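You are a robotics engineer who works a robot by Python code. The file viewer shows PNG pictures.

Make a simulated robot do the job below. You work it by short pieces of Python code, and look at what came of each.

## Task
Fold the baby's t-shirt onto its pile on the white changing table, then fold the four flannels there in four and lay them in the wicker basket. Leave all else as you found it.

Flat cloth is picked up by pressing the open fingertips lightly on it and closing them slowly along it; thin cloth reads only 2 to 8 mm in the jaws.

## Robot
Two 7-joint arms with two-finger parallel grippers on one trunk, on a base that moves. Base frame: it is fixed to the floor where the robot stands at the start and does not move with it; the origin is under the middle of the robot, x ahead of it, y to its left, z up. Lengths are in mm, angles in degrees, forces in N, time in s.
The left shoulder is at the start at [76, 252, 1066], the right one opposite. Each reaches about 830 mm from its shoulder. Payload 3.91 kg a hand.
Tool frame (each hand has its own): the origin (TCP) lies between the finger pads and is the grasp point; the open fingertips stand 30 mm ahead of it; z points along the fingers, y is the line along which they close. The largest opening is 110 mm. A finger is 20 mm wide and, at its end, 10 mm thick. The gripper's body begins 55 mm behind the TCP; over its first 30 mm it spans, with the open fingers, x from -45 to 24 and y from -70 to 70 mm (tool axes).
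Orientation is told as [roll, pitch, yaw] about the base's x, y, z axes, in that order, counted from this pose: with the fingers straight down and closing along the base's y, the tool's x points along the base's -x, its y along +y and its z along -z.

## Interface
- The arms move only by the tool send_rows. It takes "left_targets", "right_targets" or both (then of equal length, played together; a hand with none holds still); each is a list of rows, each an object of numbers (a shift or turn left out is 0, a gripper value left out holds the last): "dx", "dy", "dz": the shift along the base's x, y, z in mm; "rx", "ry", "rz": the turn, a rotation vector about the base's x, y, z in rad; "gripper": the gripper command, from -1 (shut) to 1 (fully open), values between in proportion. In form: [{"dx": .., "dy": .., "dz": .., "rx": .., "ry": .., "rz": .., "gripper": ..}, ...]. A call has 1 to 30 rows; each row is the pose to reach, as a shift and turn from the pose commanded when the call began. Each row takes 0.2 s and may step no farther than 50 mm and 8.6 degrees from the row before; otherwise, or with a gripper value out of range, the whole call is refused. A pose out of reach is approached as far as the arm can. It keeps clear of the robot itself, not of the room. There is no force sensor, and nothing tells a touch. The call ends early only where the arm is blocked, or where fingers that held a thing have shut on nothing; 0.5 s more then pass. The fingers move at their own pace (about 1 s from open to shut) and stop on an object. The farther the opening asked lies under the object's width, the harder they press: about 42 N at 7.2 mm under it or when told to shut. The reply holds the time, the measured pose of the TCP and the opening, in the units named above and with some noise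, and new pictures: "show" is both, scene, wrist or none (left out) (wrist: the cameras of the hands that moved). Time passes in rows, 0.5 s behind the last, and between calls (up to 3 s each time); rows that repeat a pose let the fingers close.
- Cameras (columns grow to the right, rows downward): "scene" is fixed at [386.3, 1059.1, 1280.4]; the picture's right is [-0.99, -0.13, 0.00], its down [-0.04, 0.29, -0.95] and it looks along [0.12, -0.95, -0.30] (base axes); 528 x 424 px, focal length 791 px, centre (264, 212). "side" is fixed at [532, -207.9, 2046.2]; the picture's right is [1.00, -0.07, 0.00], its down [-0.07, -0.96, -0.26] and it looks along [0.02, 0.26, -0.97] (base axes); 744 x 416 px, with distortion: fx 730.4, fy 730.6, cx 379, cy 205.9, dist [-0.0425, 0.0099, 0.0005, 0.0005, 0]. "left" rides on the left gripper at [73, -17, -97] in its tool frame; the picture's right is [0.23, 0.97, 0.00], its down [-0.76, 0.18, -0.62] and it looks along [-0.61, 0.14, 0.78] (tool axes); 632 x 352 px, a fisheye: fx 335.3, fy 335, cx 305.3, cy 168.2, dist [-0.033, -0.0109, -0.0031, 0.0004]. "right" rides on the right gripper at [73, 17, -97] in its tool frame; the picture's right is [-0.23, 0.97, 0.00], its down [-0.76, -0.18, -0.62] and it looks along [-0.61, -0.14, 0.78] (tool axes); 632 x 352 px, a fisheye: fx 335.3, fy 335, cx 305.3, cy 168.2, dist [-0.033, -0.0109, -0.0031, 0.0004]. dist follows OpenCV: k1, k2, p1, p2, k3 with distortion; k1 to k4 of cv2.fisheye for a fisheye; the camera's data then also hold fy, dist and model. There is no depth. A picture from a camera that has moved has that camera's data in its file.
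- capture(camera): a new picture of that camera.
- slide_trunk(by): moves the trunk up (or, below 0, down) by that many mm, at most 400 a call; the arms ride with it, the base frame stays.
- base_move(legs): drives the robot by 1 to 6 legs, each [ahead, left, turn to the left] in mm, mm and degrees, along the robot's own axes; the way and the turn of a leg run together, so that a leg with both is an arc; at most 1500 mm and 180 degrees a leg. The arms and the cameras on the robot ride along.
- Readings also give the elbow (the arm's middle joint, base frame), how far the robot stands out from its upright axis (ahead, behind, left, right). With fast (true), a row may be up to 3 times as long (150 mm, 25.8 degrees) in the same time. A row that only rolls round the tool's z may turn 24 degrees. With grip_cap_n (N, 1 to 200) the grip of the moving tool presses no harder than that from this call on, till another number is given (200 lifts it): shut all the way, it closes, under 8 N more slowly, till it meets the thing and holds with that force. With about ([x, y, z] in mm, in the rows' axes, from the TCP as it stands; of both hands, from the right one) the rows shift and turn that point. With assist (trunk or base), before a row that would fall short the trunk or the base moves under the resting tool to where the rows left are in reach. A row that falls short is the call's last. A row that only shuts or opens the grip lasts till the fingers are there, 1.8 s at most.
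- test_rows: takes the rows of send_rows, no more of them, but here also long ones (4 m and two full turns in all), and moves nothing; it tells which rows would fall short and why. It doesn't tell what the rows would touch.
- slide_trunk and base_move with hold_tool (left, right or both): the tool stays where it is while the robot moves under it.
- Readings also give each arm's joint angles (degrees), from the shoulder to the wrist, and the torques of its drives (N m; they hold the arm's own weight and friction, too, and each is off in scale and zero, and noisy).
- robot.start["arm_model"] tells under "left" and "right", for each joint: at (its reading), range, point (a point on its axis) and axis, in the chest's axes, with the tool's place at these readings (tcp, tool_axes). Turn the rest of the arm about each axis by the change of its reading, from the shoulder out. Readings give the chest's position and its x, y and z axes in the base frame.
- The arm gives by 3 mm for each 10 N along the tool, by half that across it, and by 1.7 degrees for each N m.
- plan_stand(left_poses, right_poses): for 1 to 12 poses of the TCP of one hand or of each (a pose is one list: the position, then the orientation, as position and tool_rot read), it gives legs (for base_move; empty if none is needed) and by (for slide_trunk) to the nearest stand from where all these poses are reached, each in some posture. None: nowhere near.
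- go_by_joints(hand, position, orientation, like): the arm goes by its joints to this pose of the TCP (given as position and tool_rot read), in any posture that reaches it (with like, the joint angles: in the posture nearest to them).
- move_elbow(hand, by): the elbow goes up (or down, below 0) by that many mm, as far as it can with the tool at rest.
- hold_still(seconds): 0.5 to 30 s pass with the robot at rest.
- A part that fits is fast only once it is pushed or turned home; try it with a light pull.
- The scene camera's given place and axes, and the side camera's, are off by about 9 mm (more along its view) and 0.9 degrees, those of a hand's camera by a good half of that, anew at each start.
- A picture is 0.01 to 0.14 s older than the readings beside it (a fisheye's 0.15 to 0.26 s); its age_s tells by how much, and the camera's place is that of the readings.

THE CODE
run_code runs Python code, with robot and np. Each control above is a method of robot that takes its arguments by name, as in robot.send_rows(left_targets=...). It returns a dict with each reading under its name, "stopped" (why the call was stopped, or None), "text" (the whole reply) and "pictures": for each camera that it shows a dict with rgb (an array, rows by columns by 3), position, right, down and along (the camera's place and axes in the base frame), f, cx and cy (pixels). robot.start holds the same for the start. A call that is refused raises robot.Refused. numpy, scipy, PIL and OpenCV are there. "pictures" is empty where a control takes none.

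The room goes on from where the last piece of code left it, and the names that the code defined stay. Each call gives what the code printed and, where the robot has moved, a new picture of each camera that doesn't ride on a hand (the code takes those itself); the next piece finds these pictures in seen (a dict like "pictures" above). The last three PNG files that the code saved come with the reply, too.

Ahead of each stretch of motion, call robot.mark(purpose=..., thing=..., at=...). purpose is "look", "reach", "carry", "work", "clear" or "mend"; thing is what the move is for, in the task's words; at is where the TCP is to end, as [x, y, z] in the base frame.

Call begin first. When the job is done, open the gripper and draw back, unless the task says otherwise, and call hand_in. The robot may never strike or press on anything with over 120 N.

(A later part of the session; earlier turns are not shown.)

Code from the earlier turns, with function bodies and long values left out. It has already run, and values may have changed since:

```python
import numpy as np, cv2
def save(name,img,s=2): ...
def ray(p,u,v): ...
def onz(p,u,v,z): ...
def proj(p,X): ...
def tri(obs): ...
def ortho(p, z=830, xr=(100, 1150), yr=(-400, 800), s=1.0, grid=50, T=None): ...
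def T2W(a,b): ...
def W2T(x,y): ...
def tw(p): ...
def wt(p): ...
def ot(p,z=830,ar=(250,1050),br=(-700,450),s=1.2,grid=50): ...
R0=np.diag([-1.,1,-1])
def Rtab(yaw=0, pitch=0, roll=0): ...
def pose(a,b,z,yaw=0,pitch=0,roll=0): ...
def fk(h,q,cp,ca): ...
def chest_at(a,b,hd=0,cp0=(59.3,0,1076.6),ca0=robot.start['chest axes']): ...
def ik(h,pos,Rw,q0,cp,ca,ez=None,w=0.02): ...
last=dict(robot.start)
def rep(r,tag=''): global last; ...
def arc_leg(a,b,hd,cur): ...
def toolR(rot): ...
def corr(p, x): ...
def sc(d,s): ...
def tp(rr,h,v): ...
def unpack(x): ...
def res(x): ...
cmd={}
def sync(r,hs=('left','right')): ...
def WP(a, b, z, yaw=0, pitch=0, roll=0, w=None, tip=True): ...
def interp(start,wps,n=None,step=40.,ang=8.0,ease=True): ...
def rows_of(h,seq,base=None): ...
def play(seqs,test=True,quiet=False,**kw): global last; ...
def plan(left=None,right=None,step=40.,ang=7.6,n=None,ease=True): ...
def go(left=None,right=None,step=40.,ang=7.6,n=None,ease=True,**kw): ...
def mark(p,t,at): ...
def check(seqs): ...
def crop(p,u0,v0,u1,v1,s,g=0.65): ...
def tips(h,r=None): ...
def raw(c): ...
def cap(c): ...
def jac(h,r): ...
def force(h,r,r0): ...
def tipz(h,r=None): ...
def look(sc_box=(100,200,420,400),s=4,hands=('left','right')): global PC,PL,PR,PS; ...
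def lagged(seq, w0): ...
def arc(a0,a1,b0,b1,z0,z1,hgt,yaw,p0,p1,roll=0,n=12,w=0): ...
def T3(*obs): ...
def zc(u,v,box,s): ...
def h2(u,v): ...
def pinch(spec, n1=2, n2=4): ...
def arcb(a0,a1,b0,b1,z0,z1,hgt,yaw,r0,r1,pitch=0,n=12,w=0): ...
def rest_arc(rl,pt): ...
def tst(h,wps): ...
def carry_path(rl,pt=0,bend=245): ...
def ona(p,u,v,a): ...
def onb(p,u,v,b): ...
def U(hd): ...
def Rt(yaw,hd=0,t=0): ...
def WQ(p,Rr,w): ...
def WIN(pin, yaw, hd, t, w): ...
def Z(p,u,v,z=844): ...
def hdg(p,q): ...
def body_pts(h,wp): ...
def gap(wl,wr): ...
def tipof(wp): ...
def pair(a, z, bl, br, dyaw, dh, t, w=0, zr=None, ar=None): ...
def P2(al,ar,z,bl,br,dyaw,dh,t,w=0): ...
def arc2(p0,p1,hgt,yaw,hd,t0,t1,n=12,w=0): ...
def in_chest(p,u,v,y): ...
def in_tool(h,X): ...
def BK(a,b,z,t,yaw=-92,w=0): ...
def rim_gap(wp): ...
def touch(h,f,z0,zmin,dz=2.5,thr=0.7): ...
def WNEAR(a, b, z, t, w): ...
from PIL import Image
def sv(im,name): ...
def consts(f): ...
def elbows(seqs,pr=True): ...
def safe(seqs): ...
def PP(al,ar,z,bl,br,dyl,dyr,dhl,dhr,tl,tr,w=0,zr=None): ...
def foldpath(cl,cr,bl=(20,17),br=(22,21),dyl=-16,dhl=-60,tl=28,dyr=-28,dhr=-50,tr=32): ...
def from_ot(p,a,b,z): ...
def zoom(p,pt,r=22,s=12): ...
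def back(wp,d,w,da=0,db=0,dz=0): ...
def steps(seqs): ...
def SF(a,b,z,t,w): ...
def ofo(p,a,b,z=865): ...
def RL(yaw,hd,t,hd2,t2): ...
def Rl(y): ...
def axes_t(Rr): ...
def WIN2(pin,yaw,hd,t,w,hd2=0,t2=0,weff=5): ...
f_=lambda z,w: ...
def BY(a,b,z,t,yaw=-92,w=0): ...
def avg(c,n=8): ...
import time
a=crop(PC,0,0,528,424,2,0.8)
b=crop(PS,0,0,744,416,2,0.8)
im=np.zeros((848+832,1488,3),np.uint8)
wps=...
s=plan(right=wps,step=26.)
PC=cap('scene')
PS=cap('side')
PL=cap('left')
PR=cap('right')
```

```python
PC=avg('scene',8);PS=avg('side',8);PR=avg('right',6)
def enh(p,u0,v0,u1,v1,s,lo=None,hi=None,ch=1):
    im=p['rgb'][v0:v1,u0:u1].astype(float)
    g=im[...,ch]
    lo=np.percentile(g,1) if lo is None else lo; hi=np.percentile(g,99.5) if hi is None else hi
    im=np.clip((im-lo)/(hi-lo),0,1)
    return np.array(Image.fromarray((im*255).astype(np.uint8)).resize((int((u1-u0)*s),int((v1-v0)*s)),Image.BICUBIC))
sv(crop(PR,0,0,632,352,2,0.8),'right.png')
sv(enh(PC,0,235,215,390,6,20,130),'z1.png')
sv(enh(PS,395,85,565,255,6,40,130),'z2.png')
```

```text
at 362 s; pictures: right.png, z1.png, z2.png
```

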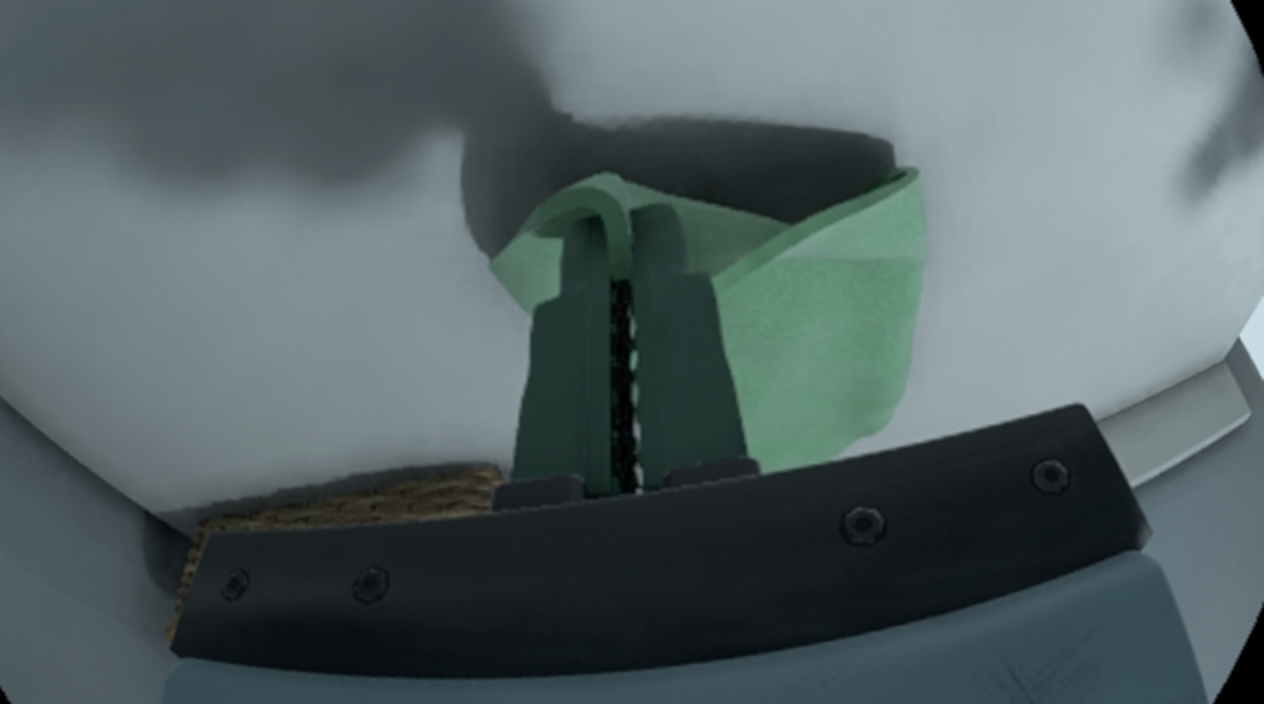

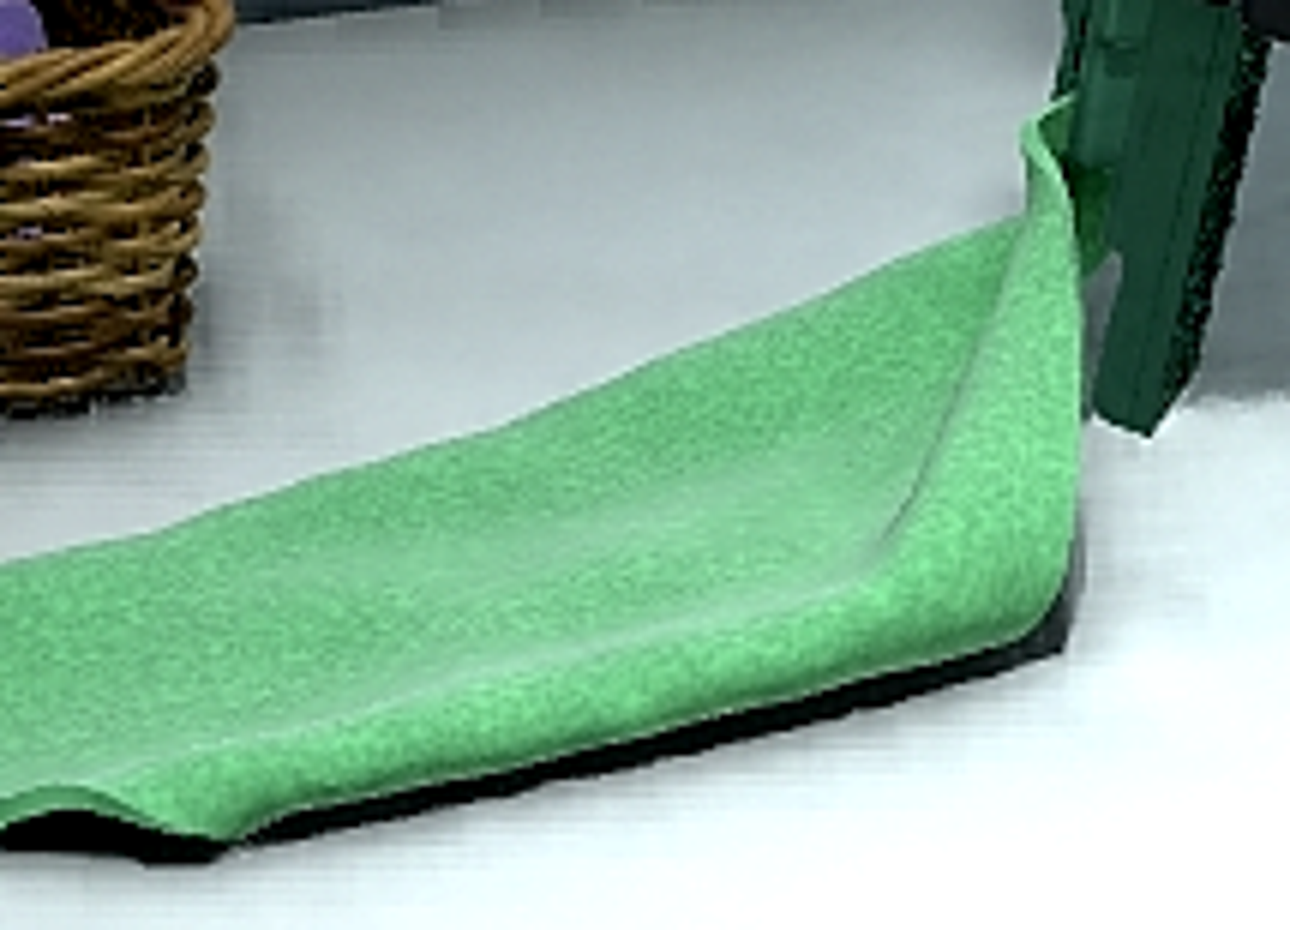

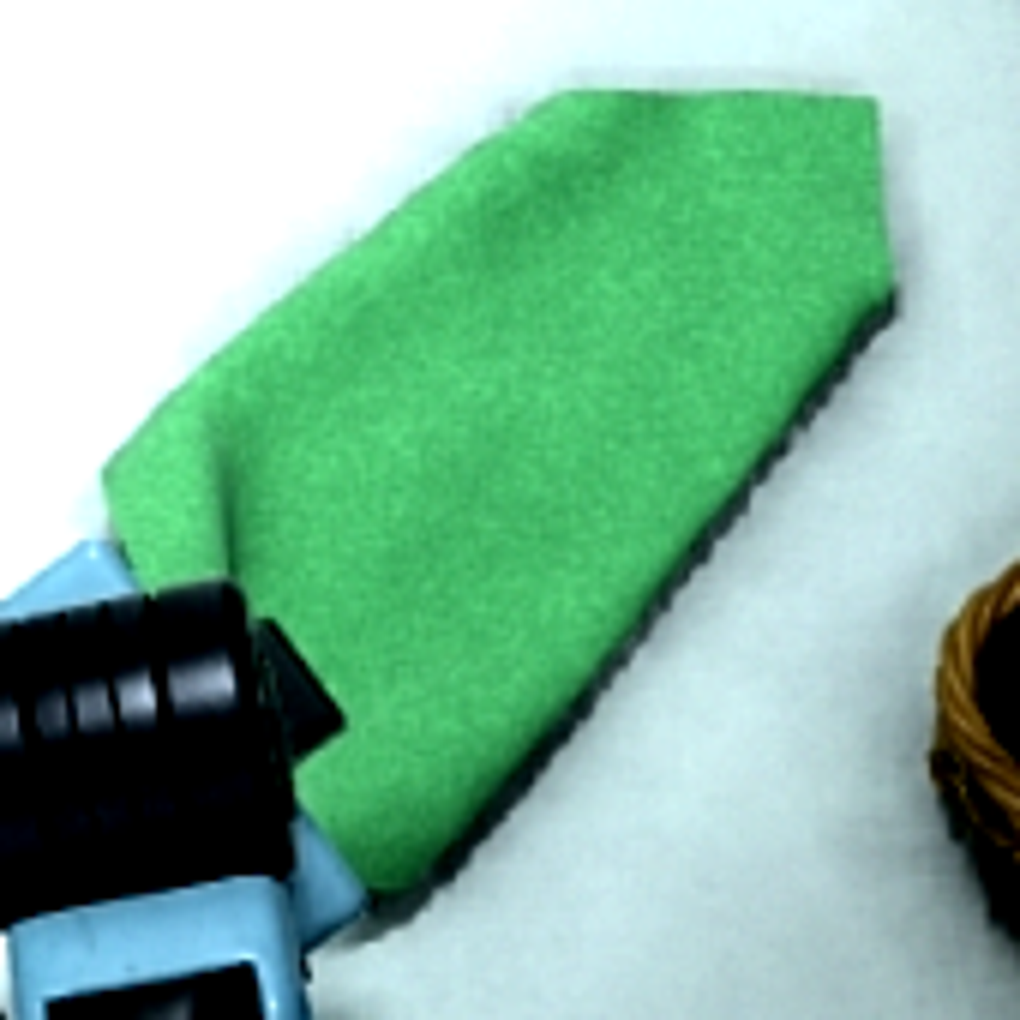

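```python
sv(enh(PR,235,60,475,240,6,20,150),'z1.png')
for (u,v) in [(610,175),(700,200),(790,222),(915,170),(492,262),(880,430),(800,226),(715,285)]:
    print((u,v),[Z(PR,u,v,z).round().tolist() for z in (845,860,875,890)])
print(wt(PR['position']))
bx=(0,235)
for (u,v) in [(1025,210),(1110,250),(1060,600),(220,840),(60,790),(1025,130),(885,540)]:
    uu,vv=zc(u,v,bx,6)
    print((u,v),[onb(PC,uu,vv,b).round().tolist() for b in (-140,-200,-255,-295)])
```

```text
(610, 175) [[585.0, -251.0, 845.0], [574.0, -251.0, 860.0], [562.0, -250.0, 875.0], [551.0, -250.0, 890.0]]
(700, 200) [[604.0, -225.0, 845.0], [591.0, -227.0, 860.0], [578.0, -229.0, 875.0], [565.0, -231.0, 890.0]]
(790, 222) [[624.0, -194.0, 845.0], [609.0, -199.0, 860.0], [594.0, -204.0, 875.0], [579.0, -209.0, 890.0]]
(915, 170) [[613.0, -145.0, 845.0], [599.0, -154.0, 860.0], [585.0, -163.0, 875.0], [571.0, -172.0, 890.0]]
(492, 262) [[607.0, -298.0, 845.0], [594.0, -293.0, 860.0], [580.0, -289.0, 875.0], [567.0, -284.0, 890.0]]
(880, 430) [[807.0, -138.0, 845.0], [775.0, -148.0, 860.0], [744.0, -158.0, 875.0], [712.0, -168.0, 890.0]]
(800, 226) [[628.0, -190.0, 845.0], [612.0, -196.0, 860.0], [597.0, -201.0, 875.0], [582.0, -206.0, 890.0]]
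(715, 285) [[647.0, -225.0, 845.0], [630.0, -227.0, 860.0], [613.0, -229.0, 875.0], [596.0, -231.0, 890.0]]
[ 458.43787258 -246.84416666 1010.86872584]
(1025, 210) [[613.0, -140.0, 941.0], [593.0, -200.0, 916.0], [576.0, -255.0, 893.0], [563.0, -295.0, 877.0]]
(1110, 250) [[595.0, -140.0, 930.0], [575.0, -200.0, 904.0], [557.0, -255.0, 881.0], [543.0, -295.0, 864.0]]
(1060, 600) [[607.0, -140.0, 857.0], [587.0, -200.0, 826.0], [569.0, -255.0, 798.0], [556.0, -295.0, 777.0]]
(220, 840) [[770.0, -140.0, 838.0], [763.0, -200.0, 806.0], [756.0, -255.0, 777.0], [751.0, -295.0, 755.0]]
(60, 790) [[798.0, -140.0, 854.0], [792.0, -200.0, 823.0], [787.0, -255.0, 795.0], [784.0, -295.0, 774.0]]
(1025, 130) [[612.0, -140.0, 957.0], [593.0, -200.0, 933.0], [576.0, -255.0, 912.0], [563.0, -295.0, 896.0]]
(885, 540) [[642.0, -140.0, 876.0], [625.0, -200.0, 847.0], [610.0, -255.0, 820.0], [598.0, -295.0, 800.0]]
at 362 s; pictures: z1.png
```

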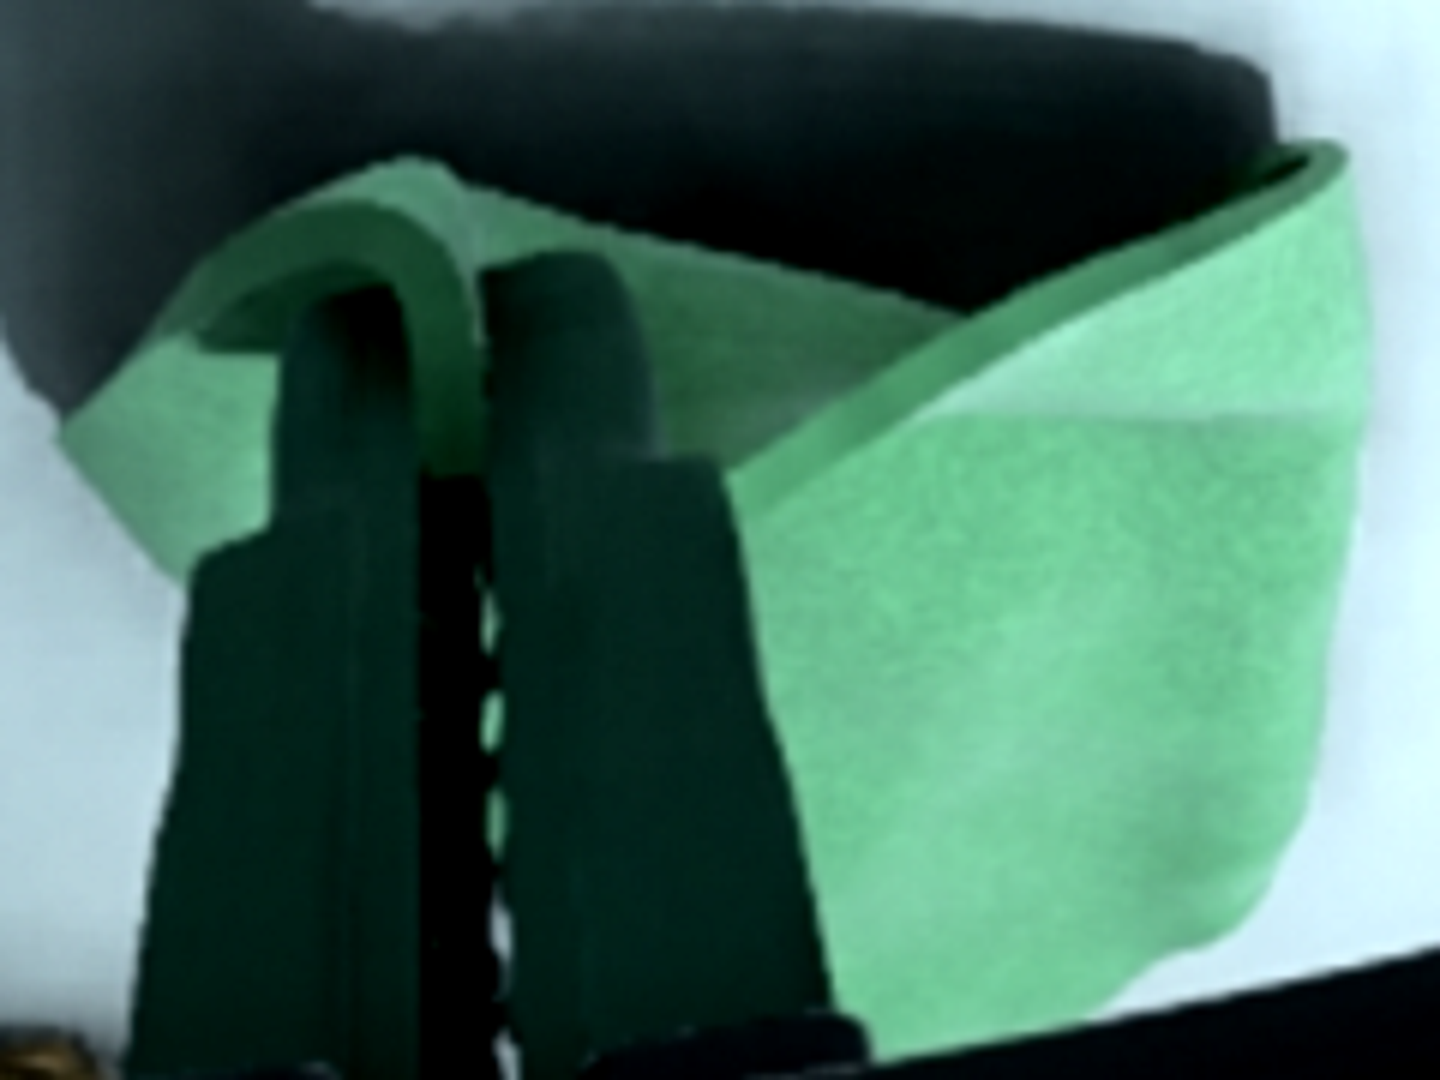

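```python
PC=avg('scene',16)
im=PC['rgb'][315:390,0:200].astype(float)
x=np.clip(im/70,0,1)**0.6
sv(np.array(Image.fromarray((x*255).astype(np.uint8)).resize((1400,525),Image.BICUBIC)),'z1.png')
PR=avg('right',12)
im=PR['rgb'][55:135,330:475].astype(float)
x=np.clip(im/50,0,1)**0.6
sv(np.array(Image.fromarray((x*255).astype(np.uint8)).resize((1305,720),Image.BICUBIC)),'z2.png')
```

```text
at 362 s; pictures: z1.png, z2.png
```

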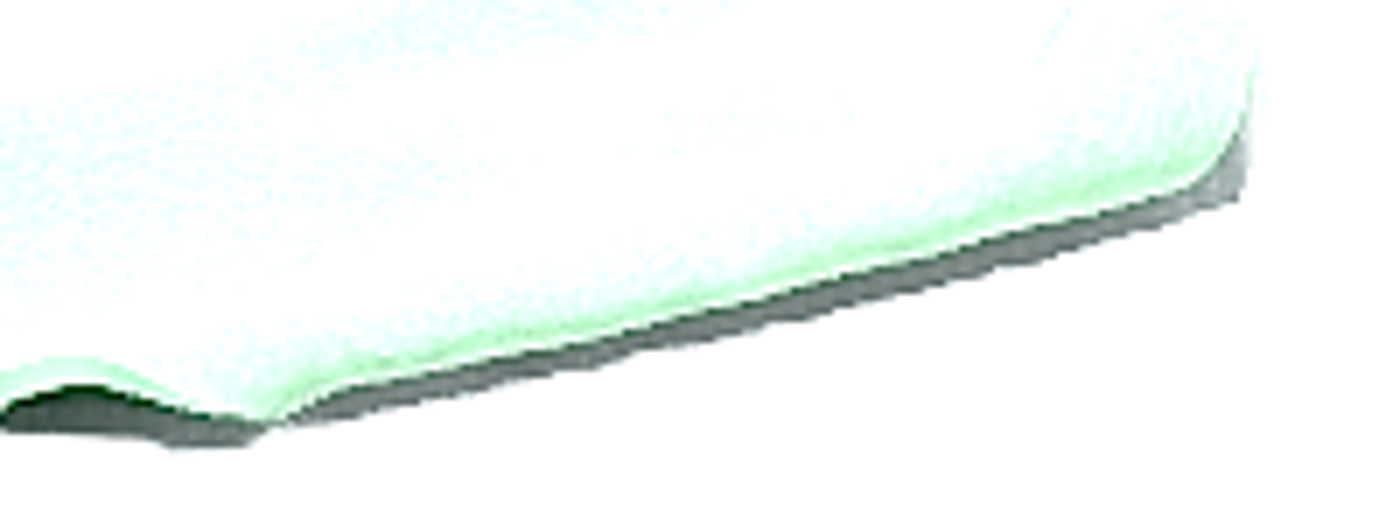

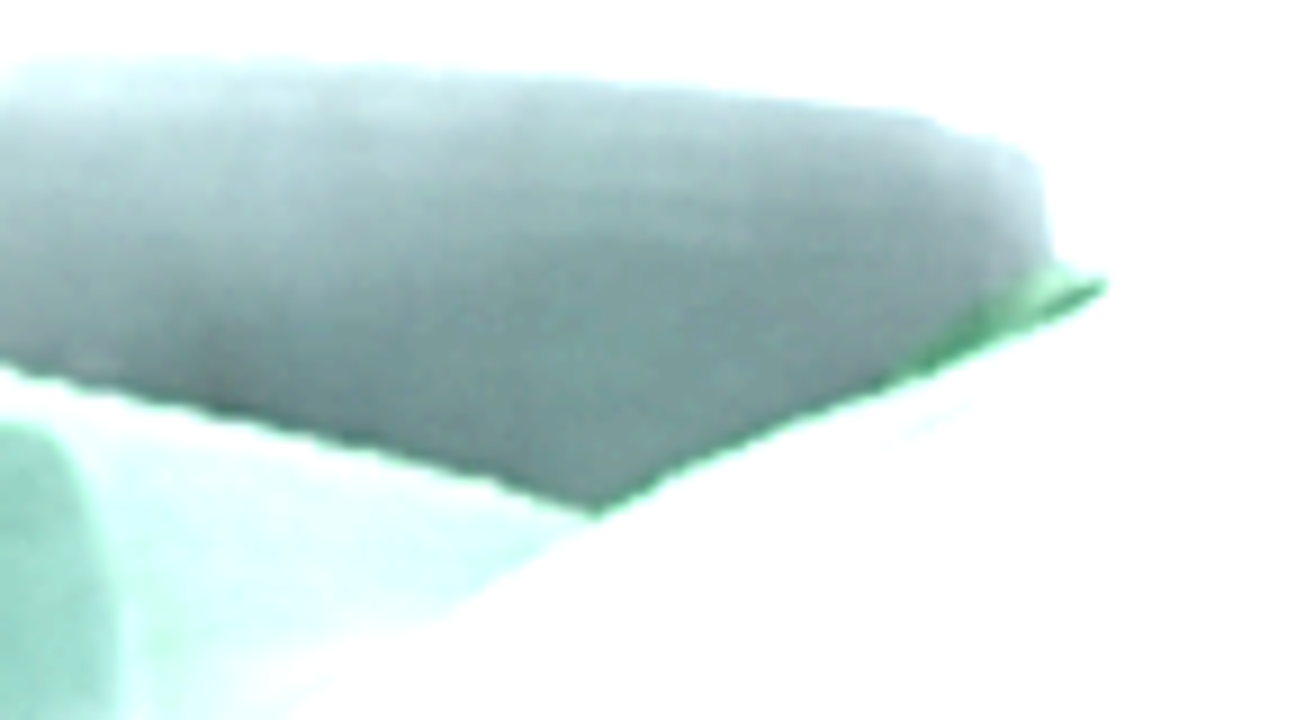

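```python
for pin in [(660,-190,842.6),(640,-170,842.6)]:
  for yaw,hd,t in [(5,-85,5),(5,-85,15),(5,-85,25),(25,-65,10),(25,-65,20),(45,-45,15),(185,-85,15)]:
    w1=WIN((pin[0],pin[1],900),yaw,hd,t,40);w2=WIN(pin,yaw,hd,t,40);w3=WIN(pin,yaw,hd,t,0)
    tt=robot.test_rows(left_targets=rows_of('left',[w1,w2,w3]))['text']
    print(pin,yaw,hd,t,tt[:230].replace('\n',' '))
```

```text
(660, -190, 842.6) 5 -85 5 left hand would fall short: row 1, 2, 3 (row 1: the arm would meet the robot's body; short by 58.0 mm and 11.0 degrees; no clear posture reaches the last pose from here; it does with the base 0.0 mm ahead and -100.0 to the left; i
(660, -190, 842.6) 5 -85 15 left hand would fall short: row 1, 2, 3 (row 1: the arm would meet the robot's body; short by 22.0 mm and 4.0 degrees; no clear posture reaches the last pose from here; it does with the base 0.0 mm ahead and -100.0 to the left; it
(660, -190, 842.6) 5 -85 25 every row is in reach
(660, -190, 842.6) 25 -65 10 left hand would fall short: row 1, 2, 3 (row 1: the arm would meet the robot's body; short by 43.0 mm and 4.0 degrees; no clear posture reaches the last pose from here; it does with the base 0.0 mm ahead and -100.0 to the left; it
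(660, -190, 842.6) 25 -65 20 left hand would fall short: row 3 (row 3: the arm would meet the robot's body; short by 9.0 mm and 0.0 degrees; no clear posture reaches the last pose from here; it does with the base -71.0 mm ahead and -71.0 to the left; it does 
(660, -190, 842.6) 45 -45 15 left hand would fall short: row 1, 2, 3 (row 1: the arm would meet the robot's body; short by 38.0 mm and 1.0 degrees; no clear posture reaches the last pose from here; it does with the base -71.0 mm ahead and -71.0 to the left; i
(660, -190, 842.6) 185 -85 15 left hand would fall short: row 1, 2, 3 (row 1: the arm would meet the robot's body; short by 20.0 mm and 10.0 degrees; no clear posture reaches the last pose from here; it does with the base 0.0 mm ahead and -100.0 to the left; i
(640, -170, 842.6) 5 -85 5 left hand would fall short: row 1, 2, 3 (row 1: the arm would meet the robot's body; short by 35.0 mm and 7.0 degrees; no clear posture reaches the last pose from here; it does with the base 0.0 mm ahead and -100.0 to the left; it
(640, -170, 842.6) 5 -85 15 every row is in reach
(640, -170, 842.6) 5 -85 25 every row is in reach
(640, -170, 842.6) 25 -65 10 left hand would fall short: row 1, 2, 3 (row 1: the arm would meet the robot's body; short by 18.0 mm and 2.0 degrees; no clear posture reaches the last pose from here; it does with the base -71.0 mm ahead and -71.0 to the left; i
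(640, -170, 842.6) 25 -65 20 every row is in reach
(640, -170, 842.6) 45 -45 15 left hand would fall short: row 3 (row 3: the arm would meet the robot's body; short by 8.0 mm and 0.0 degrees; no clear posture reaches the last pose from here; it does with the base -71.0 mm ahead and -71.0 to the left; it does 
(640, -170, 842.6) 185 -85 15 every row is in reach
at 362 s; pictures: scene, side
```

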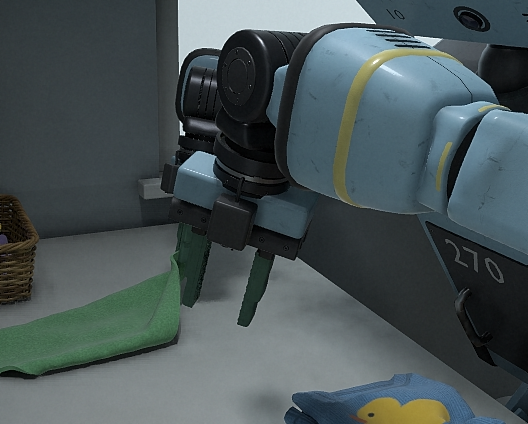

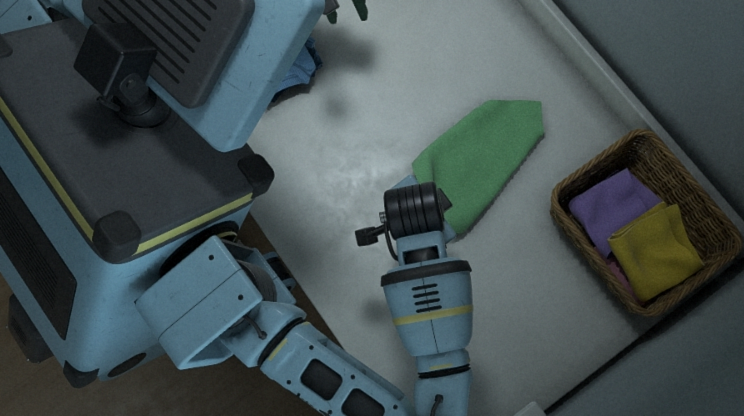

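```python
wps=[WQ((585,-256,955),Rt(0,22,10),0),WQ((632,-282,1005),Rt(0,22,4),0)]
s=plan(right=wps,step=22.)
steps(s);elbows(s);safe(s)
mark('work','green flannel',wps[-1])
play(s)
PC=avg('scene',4);PS=avg('side',4);PL=cap('left');PR=avg('right',4)
sv(crop(PR,0,0,632,352,2,0.8),'right.png')
sv(crop(PC,0,130,300,400,4,0.8),'z1.png')
sv(ot(PS,845,(480,950),(-360,80),2.2),'z2.png')
```

```text
right 7 max step 20.4 ang 1.7
right (364,-531,1087) (374,-527,1093) (384,-522,1100) (394,-516,1106) (404,-511,1112) (412,-505,1117) (419,-500,1121)
 t=363.6 stop=None
  left: T[635.2, 82.2, 1014.5] w=41.0 q=[136, 26, -84, 105, -79, 83, -50] el=[521, 419, 1146] tq=[22.73, 0.63, 9.7, -1.84, -0.15, -0.18]
  right: T[630.2, -283.1, 1034.9] w=2.7 q=[142, 66, -86, 113, -75, 104, -128] el=[419, -502, 1124] tq=[11.71, -4.14, 6.57, -1.13, -0.14, -0.05]
at 364 s; pictures: scene, side, right.png, z1.png, z2.png
```

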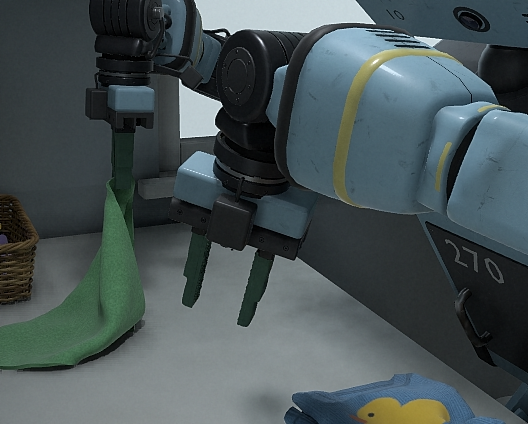

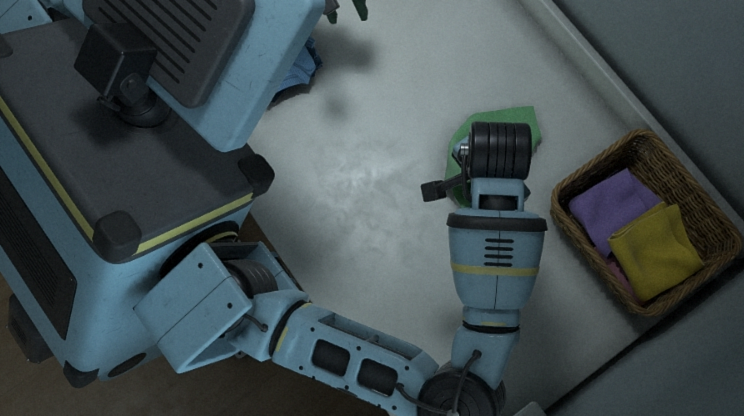

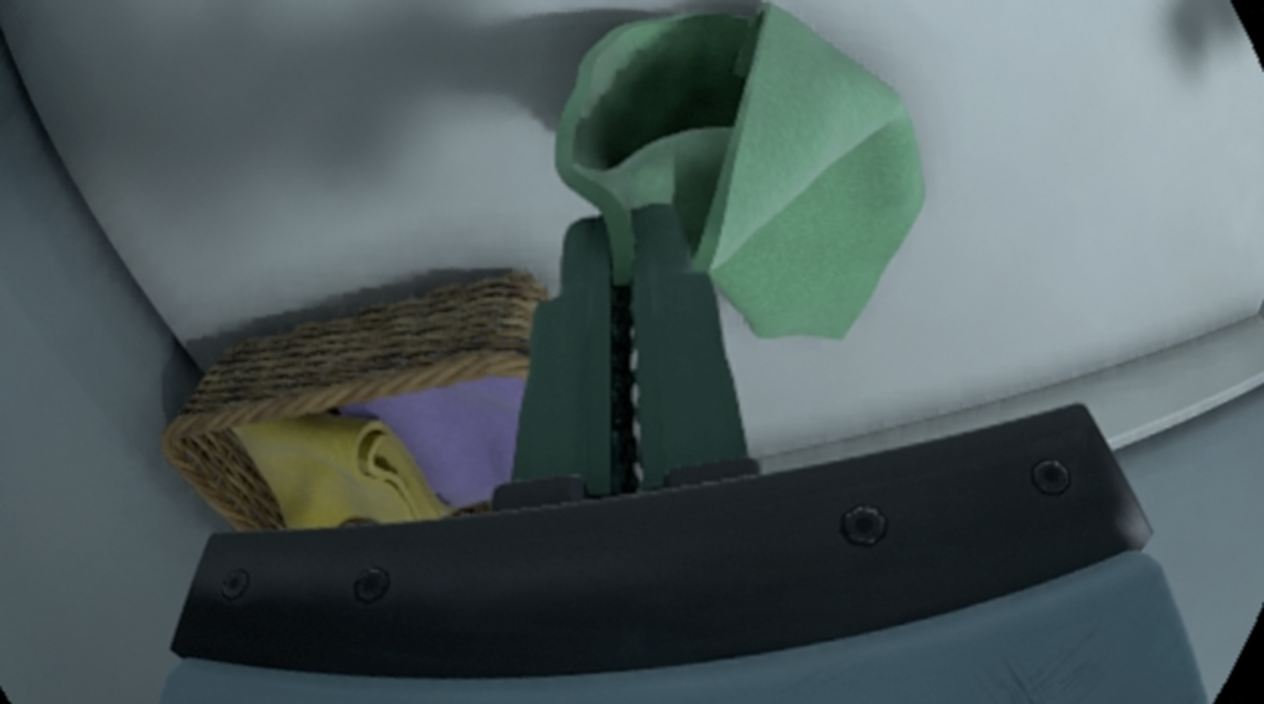

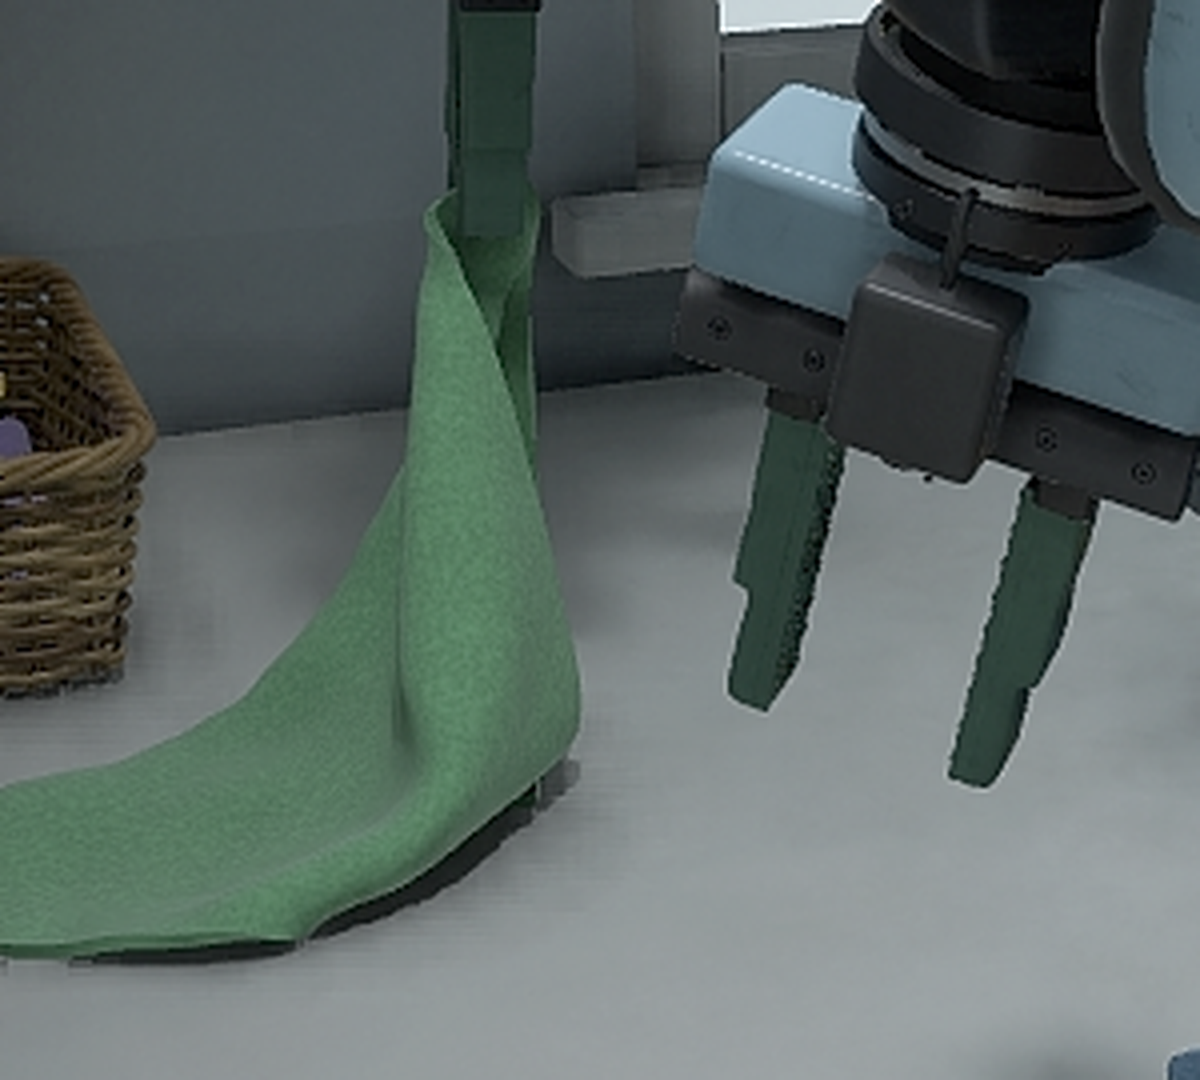

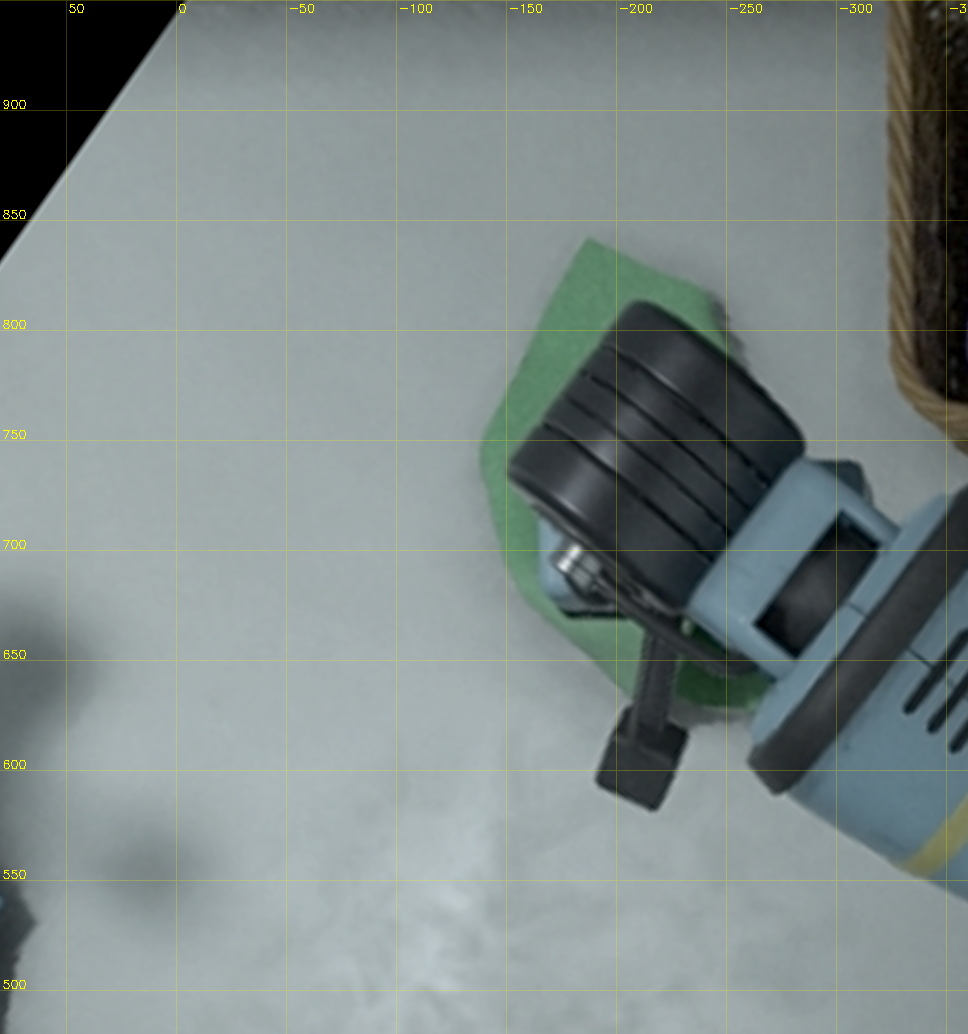

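```python
import scipy.sparse as sp
from scipy.spatial import cKDTree
class Cl:
    def __init__(s,N=21,S=247.,c=20.,mu=0.5,muc=0.4,shear=0.15):
        s.N=N;h=S/(N-1);s.h=h;s.mu=mu;s.muc=muc
        i,j=np.meshgrid(range(N),range(N),indexing='ij');s.uv=np.c_[i.ravel(),j.ravel()]*h
        id_=np.arange(N*N).reshape(N,N);s.id=id_
        E=np.r_[np.c_[id_[:-1].ravel(),id_[1:].ravel()],np.c_[id_[:,:-1].ravel(),id_[:,1:].ravel()]];ns=len(E)
        E=np.r_[E,np.c_[id_[:-1,:-1].ravel(),id_[1:,1:].ravel()],np.c_[id_[1:,:-1].ravel(),id_[:-1,1:].ravel()]]
        s.L=np.linalg.norm(s.uv[E[:,0]]-s.uv[E[:,1]],axis=1)
        s.k=np.r_[np.full(ns,2.2e6),np.full(len(E)-ns,2.2e6*shear)]
        s.D=sp.csr_matrix((np.r_[np.ones(len(E)),-np.ones(len(E))],(np.r_[np.arange(len(E)),np.arange(len(E))],np.r_[E[:,0],E[:,1]])),shape=(len(E),N*N));s.DT=s.D.T.tocsr()
        d2=sp.diags([1,-2,1],[0,1,2],shape=(N-2,N));d1=sp.diags([-1,1],[0,1],shape=(N-1,N));I=sp.eye(N)
        A,B,C=sp.kron(d2,I),sp.kron(I,d2),sp.kron(d1,d1)
        s.K=((A.T@A+B.T@B+2*C.T@C)*(9810*c**3/h**4)).tocsr()
        al=(s.uv[:,0]+s.uv[:,1])/2**.5;la=(s.uv[:,0]-s.uv[:,1])/2**.5;s.al,s.la=al,la
        s.g=np.where((al<28)&(abs(la)<11))[0];s.gl=np.c_[la[s.g],0*la[s.g],al[s.g]-27]
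        s.corn=[id_[0,0],id_[-1,0],id_[-1,-1],id_[0,-1]] # A, camera side, C, far side
    def frame(s,wp):
        M=wp[1].as_matrix()@R0;o=wt(np.zeros(3));return tipof(wp),np.array([wt(M[:,k])-o for k in range(3)]).T
    def hang(s,wp,curl=1.,sgn=1):
        p,M=s.frame(wp);r=np.hypot(s.al,s.la)+1e-6;ph=np.arctan2(s.la,s.al)
        sa=0.3;th=ph/sa*curl;rr=r*sa*(1+0.04*th)
        loc=np.c_[rr*np.sin(th),sgn*(rr*(1-np.cos(th))-0.6*rr*np.clip(r/150,0,1)),r*np.sqrt(1-sa*sa)-27]
        s.x=p+loc@M.T;s.v=0*s.x
    def run(s,seq,w0,dtrow=0.2,settle=0.6,damp=4.,dt=4e-4):
        fr=[s.frame(w) for w in [w0]+list(seq)];G=[p+s.gl@M.T for p,M in fr]
        n=int((len(seq)*dtrow+settle)/dt);x,v=s.x,s.v;R_=s.h*0.72
        for it in range(n):
            t=min(it*dt/dtrow,len(seq));k=min(int(t),max(len(seq)-1,0));gp=G[k]+(G[min(k+1,len(G)-1)]-G[k])*(t-k)
            if it%25==0:
                P=cKDTree(x).query_pairs(R_+4,output_type='ndarray')
                P=P[np.linalg.norm(s.uv[P[:,0]]-s.uv[P[:,1]],axis=1)>s.h*1.9] if len(P) else P
            d=s.D@x;l=np.sqrt((d*d).sum(1));u=d/l[:,None]
            f=s.k*(l-s.L)+s.k*6e-5*((s.D@v)*u).sum(1)
            a=-(s.DT@(u*f[:,None]))-s.K@x-damp*v;a[:,2]-=9810
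            if len(P):
                d=x[P[:,0]]-x[P[:,1]];l=np.sqrt((d*d).sum(1));m=l<R_
                if m.any():
                    Q=P[m];u=d[m]/l[m,None];fn=1e5*(R_-l[m]);w=v[Q[:,0]]-v[Q[:,1]];wn=(w*u).sum(1);wt_=w-wn[:,None]*u
                    F=u*np.maximum(fn-100*wn,0)[:,None]-wt_*np.minimum(s.muc*fn/(np.sqrt((wt_*wt_).sum(1))+1e-6),300)[:,None]
                    np.add.at(a,Q[:,0],F);np.add.at(a,Q[:,1],-F)
            v+=a*dt
            pen=(842.3-x[:,2])/dt-v[:,2];m=pen>0
            if m.any():
                v[m,2]+=pen[m];sp_=np.hypot(v[m,0],v[m,1])+1e-9;v[m,:2]*=np.maximum(0,1-s.mu*pen[m]/sp_)[:,None]
            v[s.g]=np.clip((gp-x[s.g])/dt,-600,600);x+=v*dt
        return s
    def copy(s):
        import copy;o=copy.copy(s);o.x=s.x.copy();o.v=s.v.copy();return o
    def draw(s,view='top',ctr=(700,-200,980),size=420,sc=1.0):
        from PIL import ImageDraw
        im=Image.new('RGB',(size,size),(200,200,200));dr=ImageDraw.Draw(im);X=s.x-np.array(ctr)
        M={'top':[[0,-1,0],[-1,0,0],[0,0,1]],'front':[[0,-1,0],[0,0,-1],[-1,0,0]],'left':[[-1,0,0],[0,0,-1],[0,1,0]]}[view];Y_=X@np.array(M).T
        q=np.c_[s.id[:-1,:-1].ravel(),s.id[1:,:-1].ravel(),s.id[1:,1:].ravel(),s.id[:-1,1:].ravel()]
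        nn=np.cross(Y_[q[:,2]]-Y_[q[:,0]],Y_[q[:,3]]-Y_[q[:,1]]);nn/=np.linalg.norm(nn,axis=1)[:,None]
        for k in np.argsort(Y_[q,2].mean(1)):
            b=0.45+0.55*abs(nn[k,2]);col=(int(90*b),int(210*b),int(110*b)) if nn[k,2]>0 else (int(230*b),int(170*b),int(80*b))
            dr.polygon([tuple(Y_[i,:2]*sc+size/2) for i in q[k]],fill=col,outline=tuple(int(c*.85) for c in col))
        for n_,i in zip('ADCB',s.corn): dr.text(tuple(Y_[i,:2]*sc+size/2),n_,fill=(255,0,0))
        return im
def grid(ims,nc):
    w,h=ims[0].size;G=Image.new('RGB',(w*nc,h*((len(ims)+nc-1)//nc)))
    for k,i in enumerate(ims):G.paste(i,((k%nc)*w,(k//nc)*h))
    return G
H0=WQ((835,-135,1174),Rt(-2,8,30),0)
print(Cl().frame(H0)[1].round(2))
t0=time.time();ims=[];hs={}
for c in (16,24):
    C_=Cl(c=c);C_.hang(WQ((835,-135,1174),Rt(-2,8,0),0));Hv=WQ((835,-135,1174),Rt(-2,8,0),0)
    C_.run(interp(Hv,[H0],5),Hv,settle=1.2,damp=8);hs[c]=C_
    print(c,C_.x[C_.corn].round(),time.time()-t0)
    ims+=[C_.draw(v,(835,-135,1010)) for v in('top','front','left')]
sv(grid(ims,3),'z1.png')
```

```text
[[-0.87  0.01  0.5 ]
 [ 0.05  1.    0.07]
 [-0.49  0.09 -0.87]]
16 [[ 822. -137. 1197.]
 [ 803.  -98.  954.]
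 [ 881. -140.  853.]
 [ 773. -129.  979.]] 0.8649299144744873
24 [[ 822. -137. 1197.]
 [ 775.  -99.  958.]
 [ 901. -145.  855.]
 [ 758. -106.  986.]] 1.6914362907409668
at 364 s; pictures: z1.png
```

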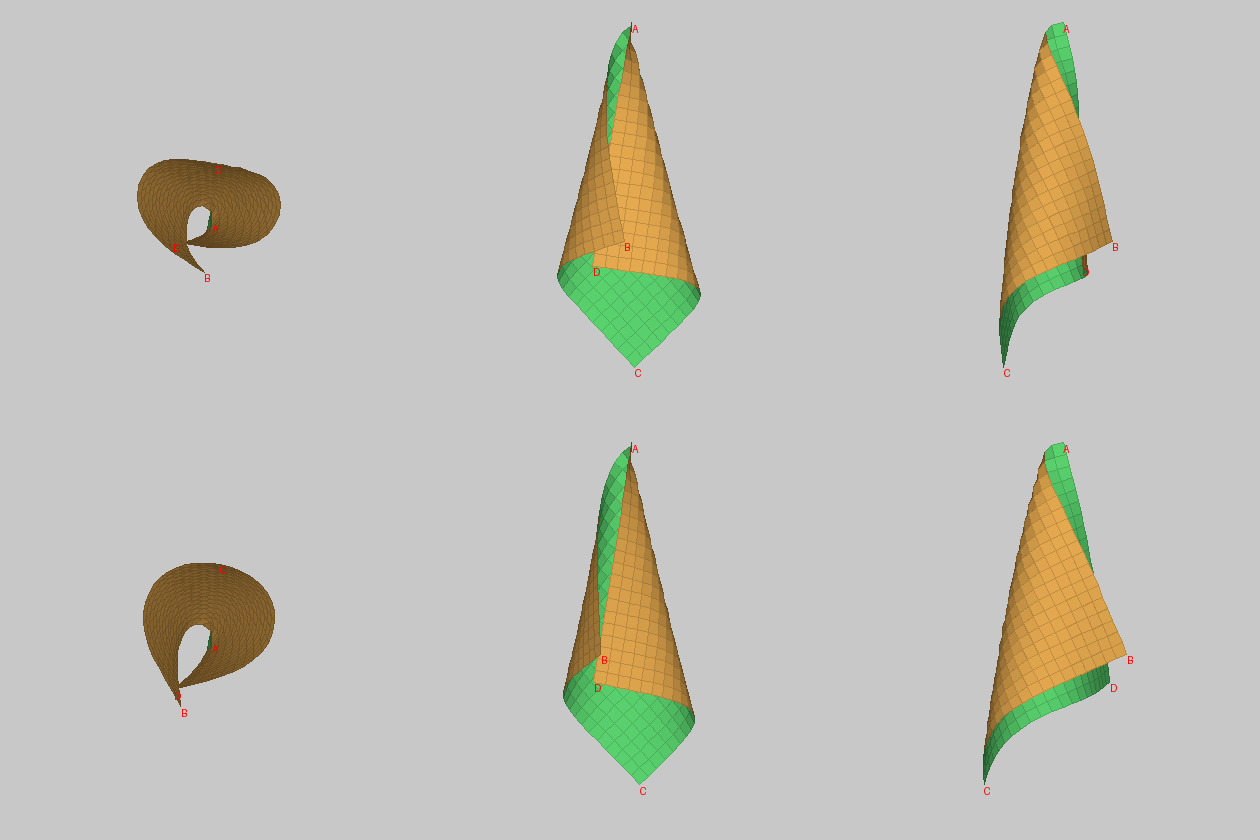

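```python
W1=[WQ((800,-150,1135),Rt(-2,12,28),0),WQ((700,-192,1030),Rt(-1,18,22),0),WQ((612,-228,946),Rt(0,22,17),0),WQ((560,-250,905),Rt(0,22,14),0)]
W2=[WQ((585,-256,955),Rt(0,22,10),0),WQ((632,-282,1005),Rt(0,22,4),0)]
ims=[];now={}
for c,curl in ((13,1.15),(16,1.15),(20,1.15)):
    C_=Cl(c=c);Hv=WQ((835,-135,1174),Rt(-2,8,0),0)
    p,M=C_.frame(Hv);r=np.hypot(C_.al,C_.la)+1e-6;ph=np.arctan2(C_.la,C_.al);sa=0.24;th=ph/sa;rr=r*sa*(1+0.06*th)
    C_.x=p+np.c_[rr*np.sin(th),-rr*np.cos(th)+0.4*r*sa,r*np.sqrt(1-sa*sa)-27]@M.T;C_.v=0*C_.x
    C_.run(interp(Hv,[H0],5),Hv,settle=1.2,damp=10);print(c,'hang',C_.x[C_.corn].round().tolist())
    ims+=[C_.draw('top',(835,-135,1010))]
    C_.run(interp(H0,W1,16),H0);print(c,'laid',C_.x[C_.corn].round().tolist())
    ims+=[C_.draw('top',(700,-200,900))]
    C_.run(interp(W1[-1],W2,7),W1[-1]);print(c,'peel',C_.x[C_.corn].round().tolist());now[c]=C_
    ims+=[C_.draw(v,(700,-200,900)) for v in('top','front')]
sv(grid(ims,4),'z1.png')
```

```text
13 hang [[822.0, -137.0, 1197.0], [764.0, -110.0, 958.0], [877.0, -137.0, 853.0], [774.0, -113.0, 975.0]]
13 laid [[554.0, -252.0, 931.0], [646.0, -195.0, 842.0], [856.0, -200.0, 842.0], [702.0, -151.0, 842.0]]
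13 peel [[630.0, -283.0, 1032.0], [632.0, -229.0, 842.0], [830.0, -208.0, 842.0], [664.0, -163.0, 842.0]]
16 hang [[822.0, -137.0, 1197.0], [767.0, -104.0, 959.0], [881.0, -140.0, 853.0], [773.0, -119.0, 975.0]]
16 laid [[554.0, -252.0, 931.0], [685.0, -177.0, 842.0], [857.0, -205.0, 842.0], [710.0, -175.0, 842.0]]
16 peel [[630.0, -283.0, 1032.0], [646.0, -244.0, 842.0], [844.0, -203.0, 842.0], [676.0, -174.0, 842.0]]
20 hang [[822.0, -137.0, 1197.0], [773.0, -98.0, 958.0], [891.0, -143.0, 854.0], [779.0, -120.0, 974.0]]
20 laid [[554.0, -252.0, 931.0], [717.0, -358.0, 842.0], [830.0, -138.0, 842.0], [701.0, -155.0, 842.0]]
20 peel [[630.0, -283.0, 1032.0], [705.0, -388.0, 842.0], [799.0, -159.0, 842.0], [651.0, -186.0, 842.0]]
at 364 s; pictures: z1.png
```

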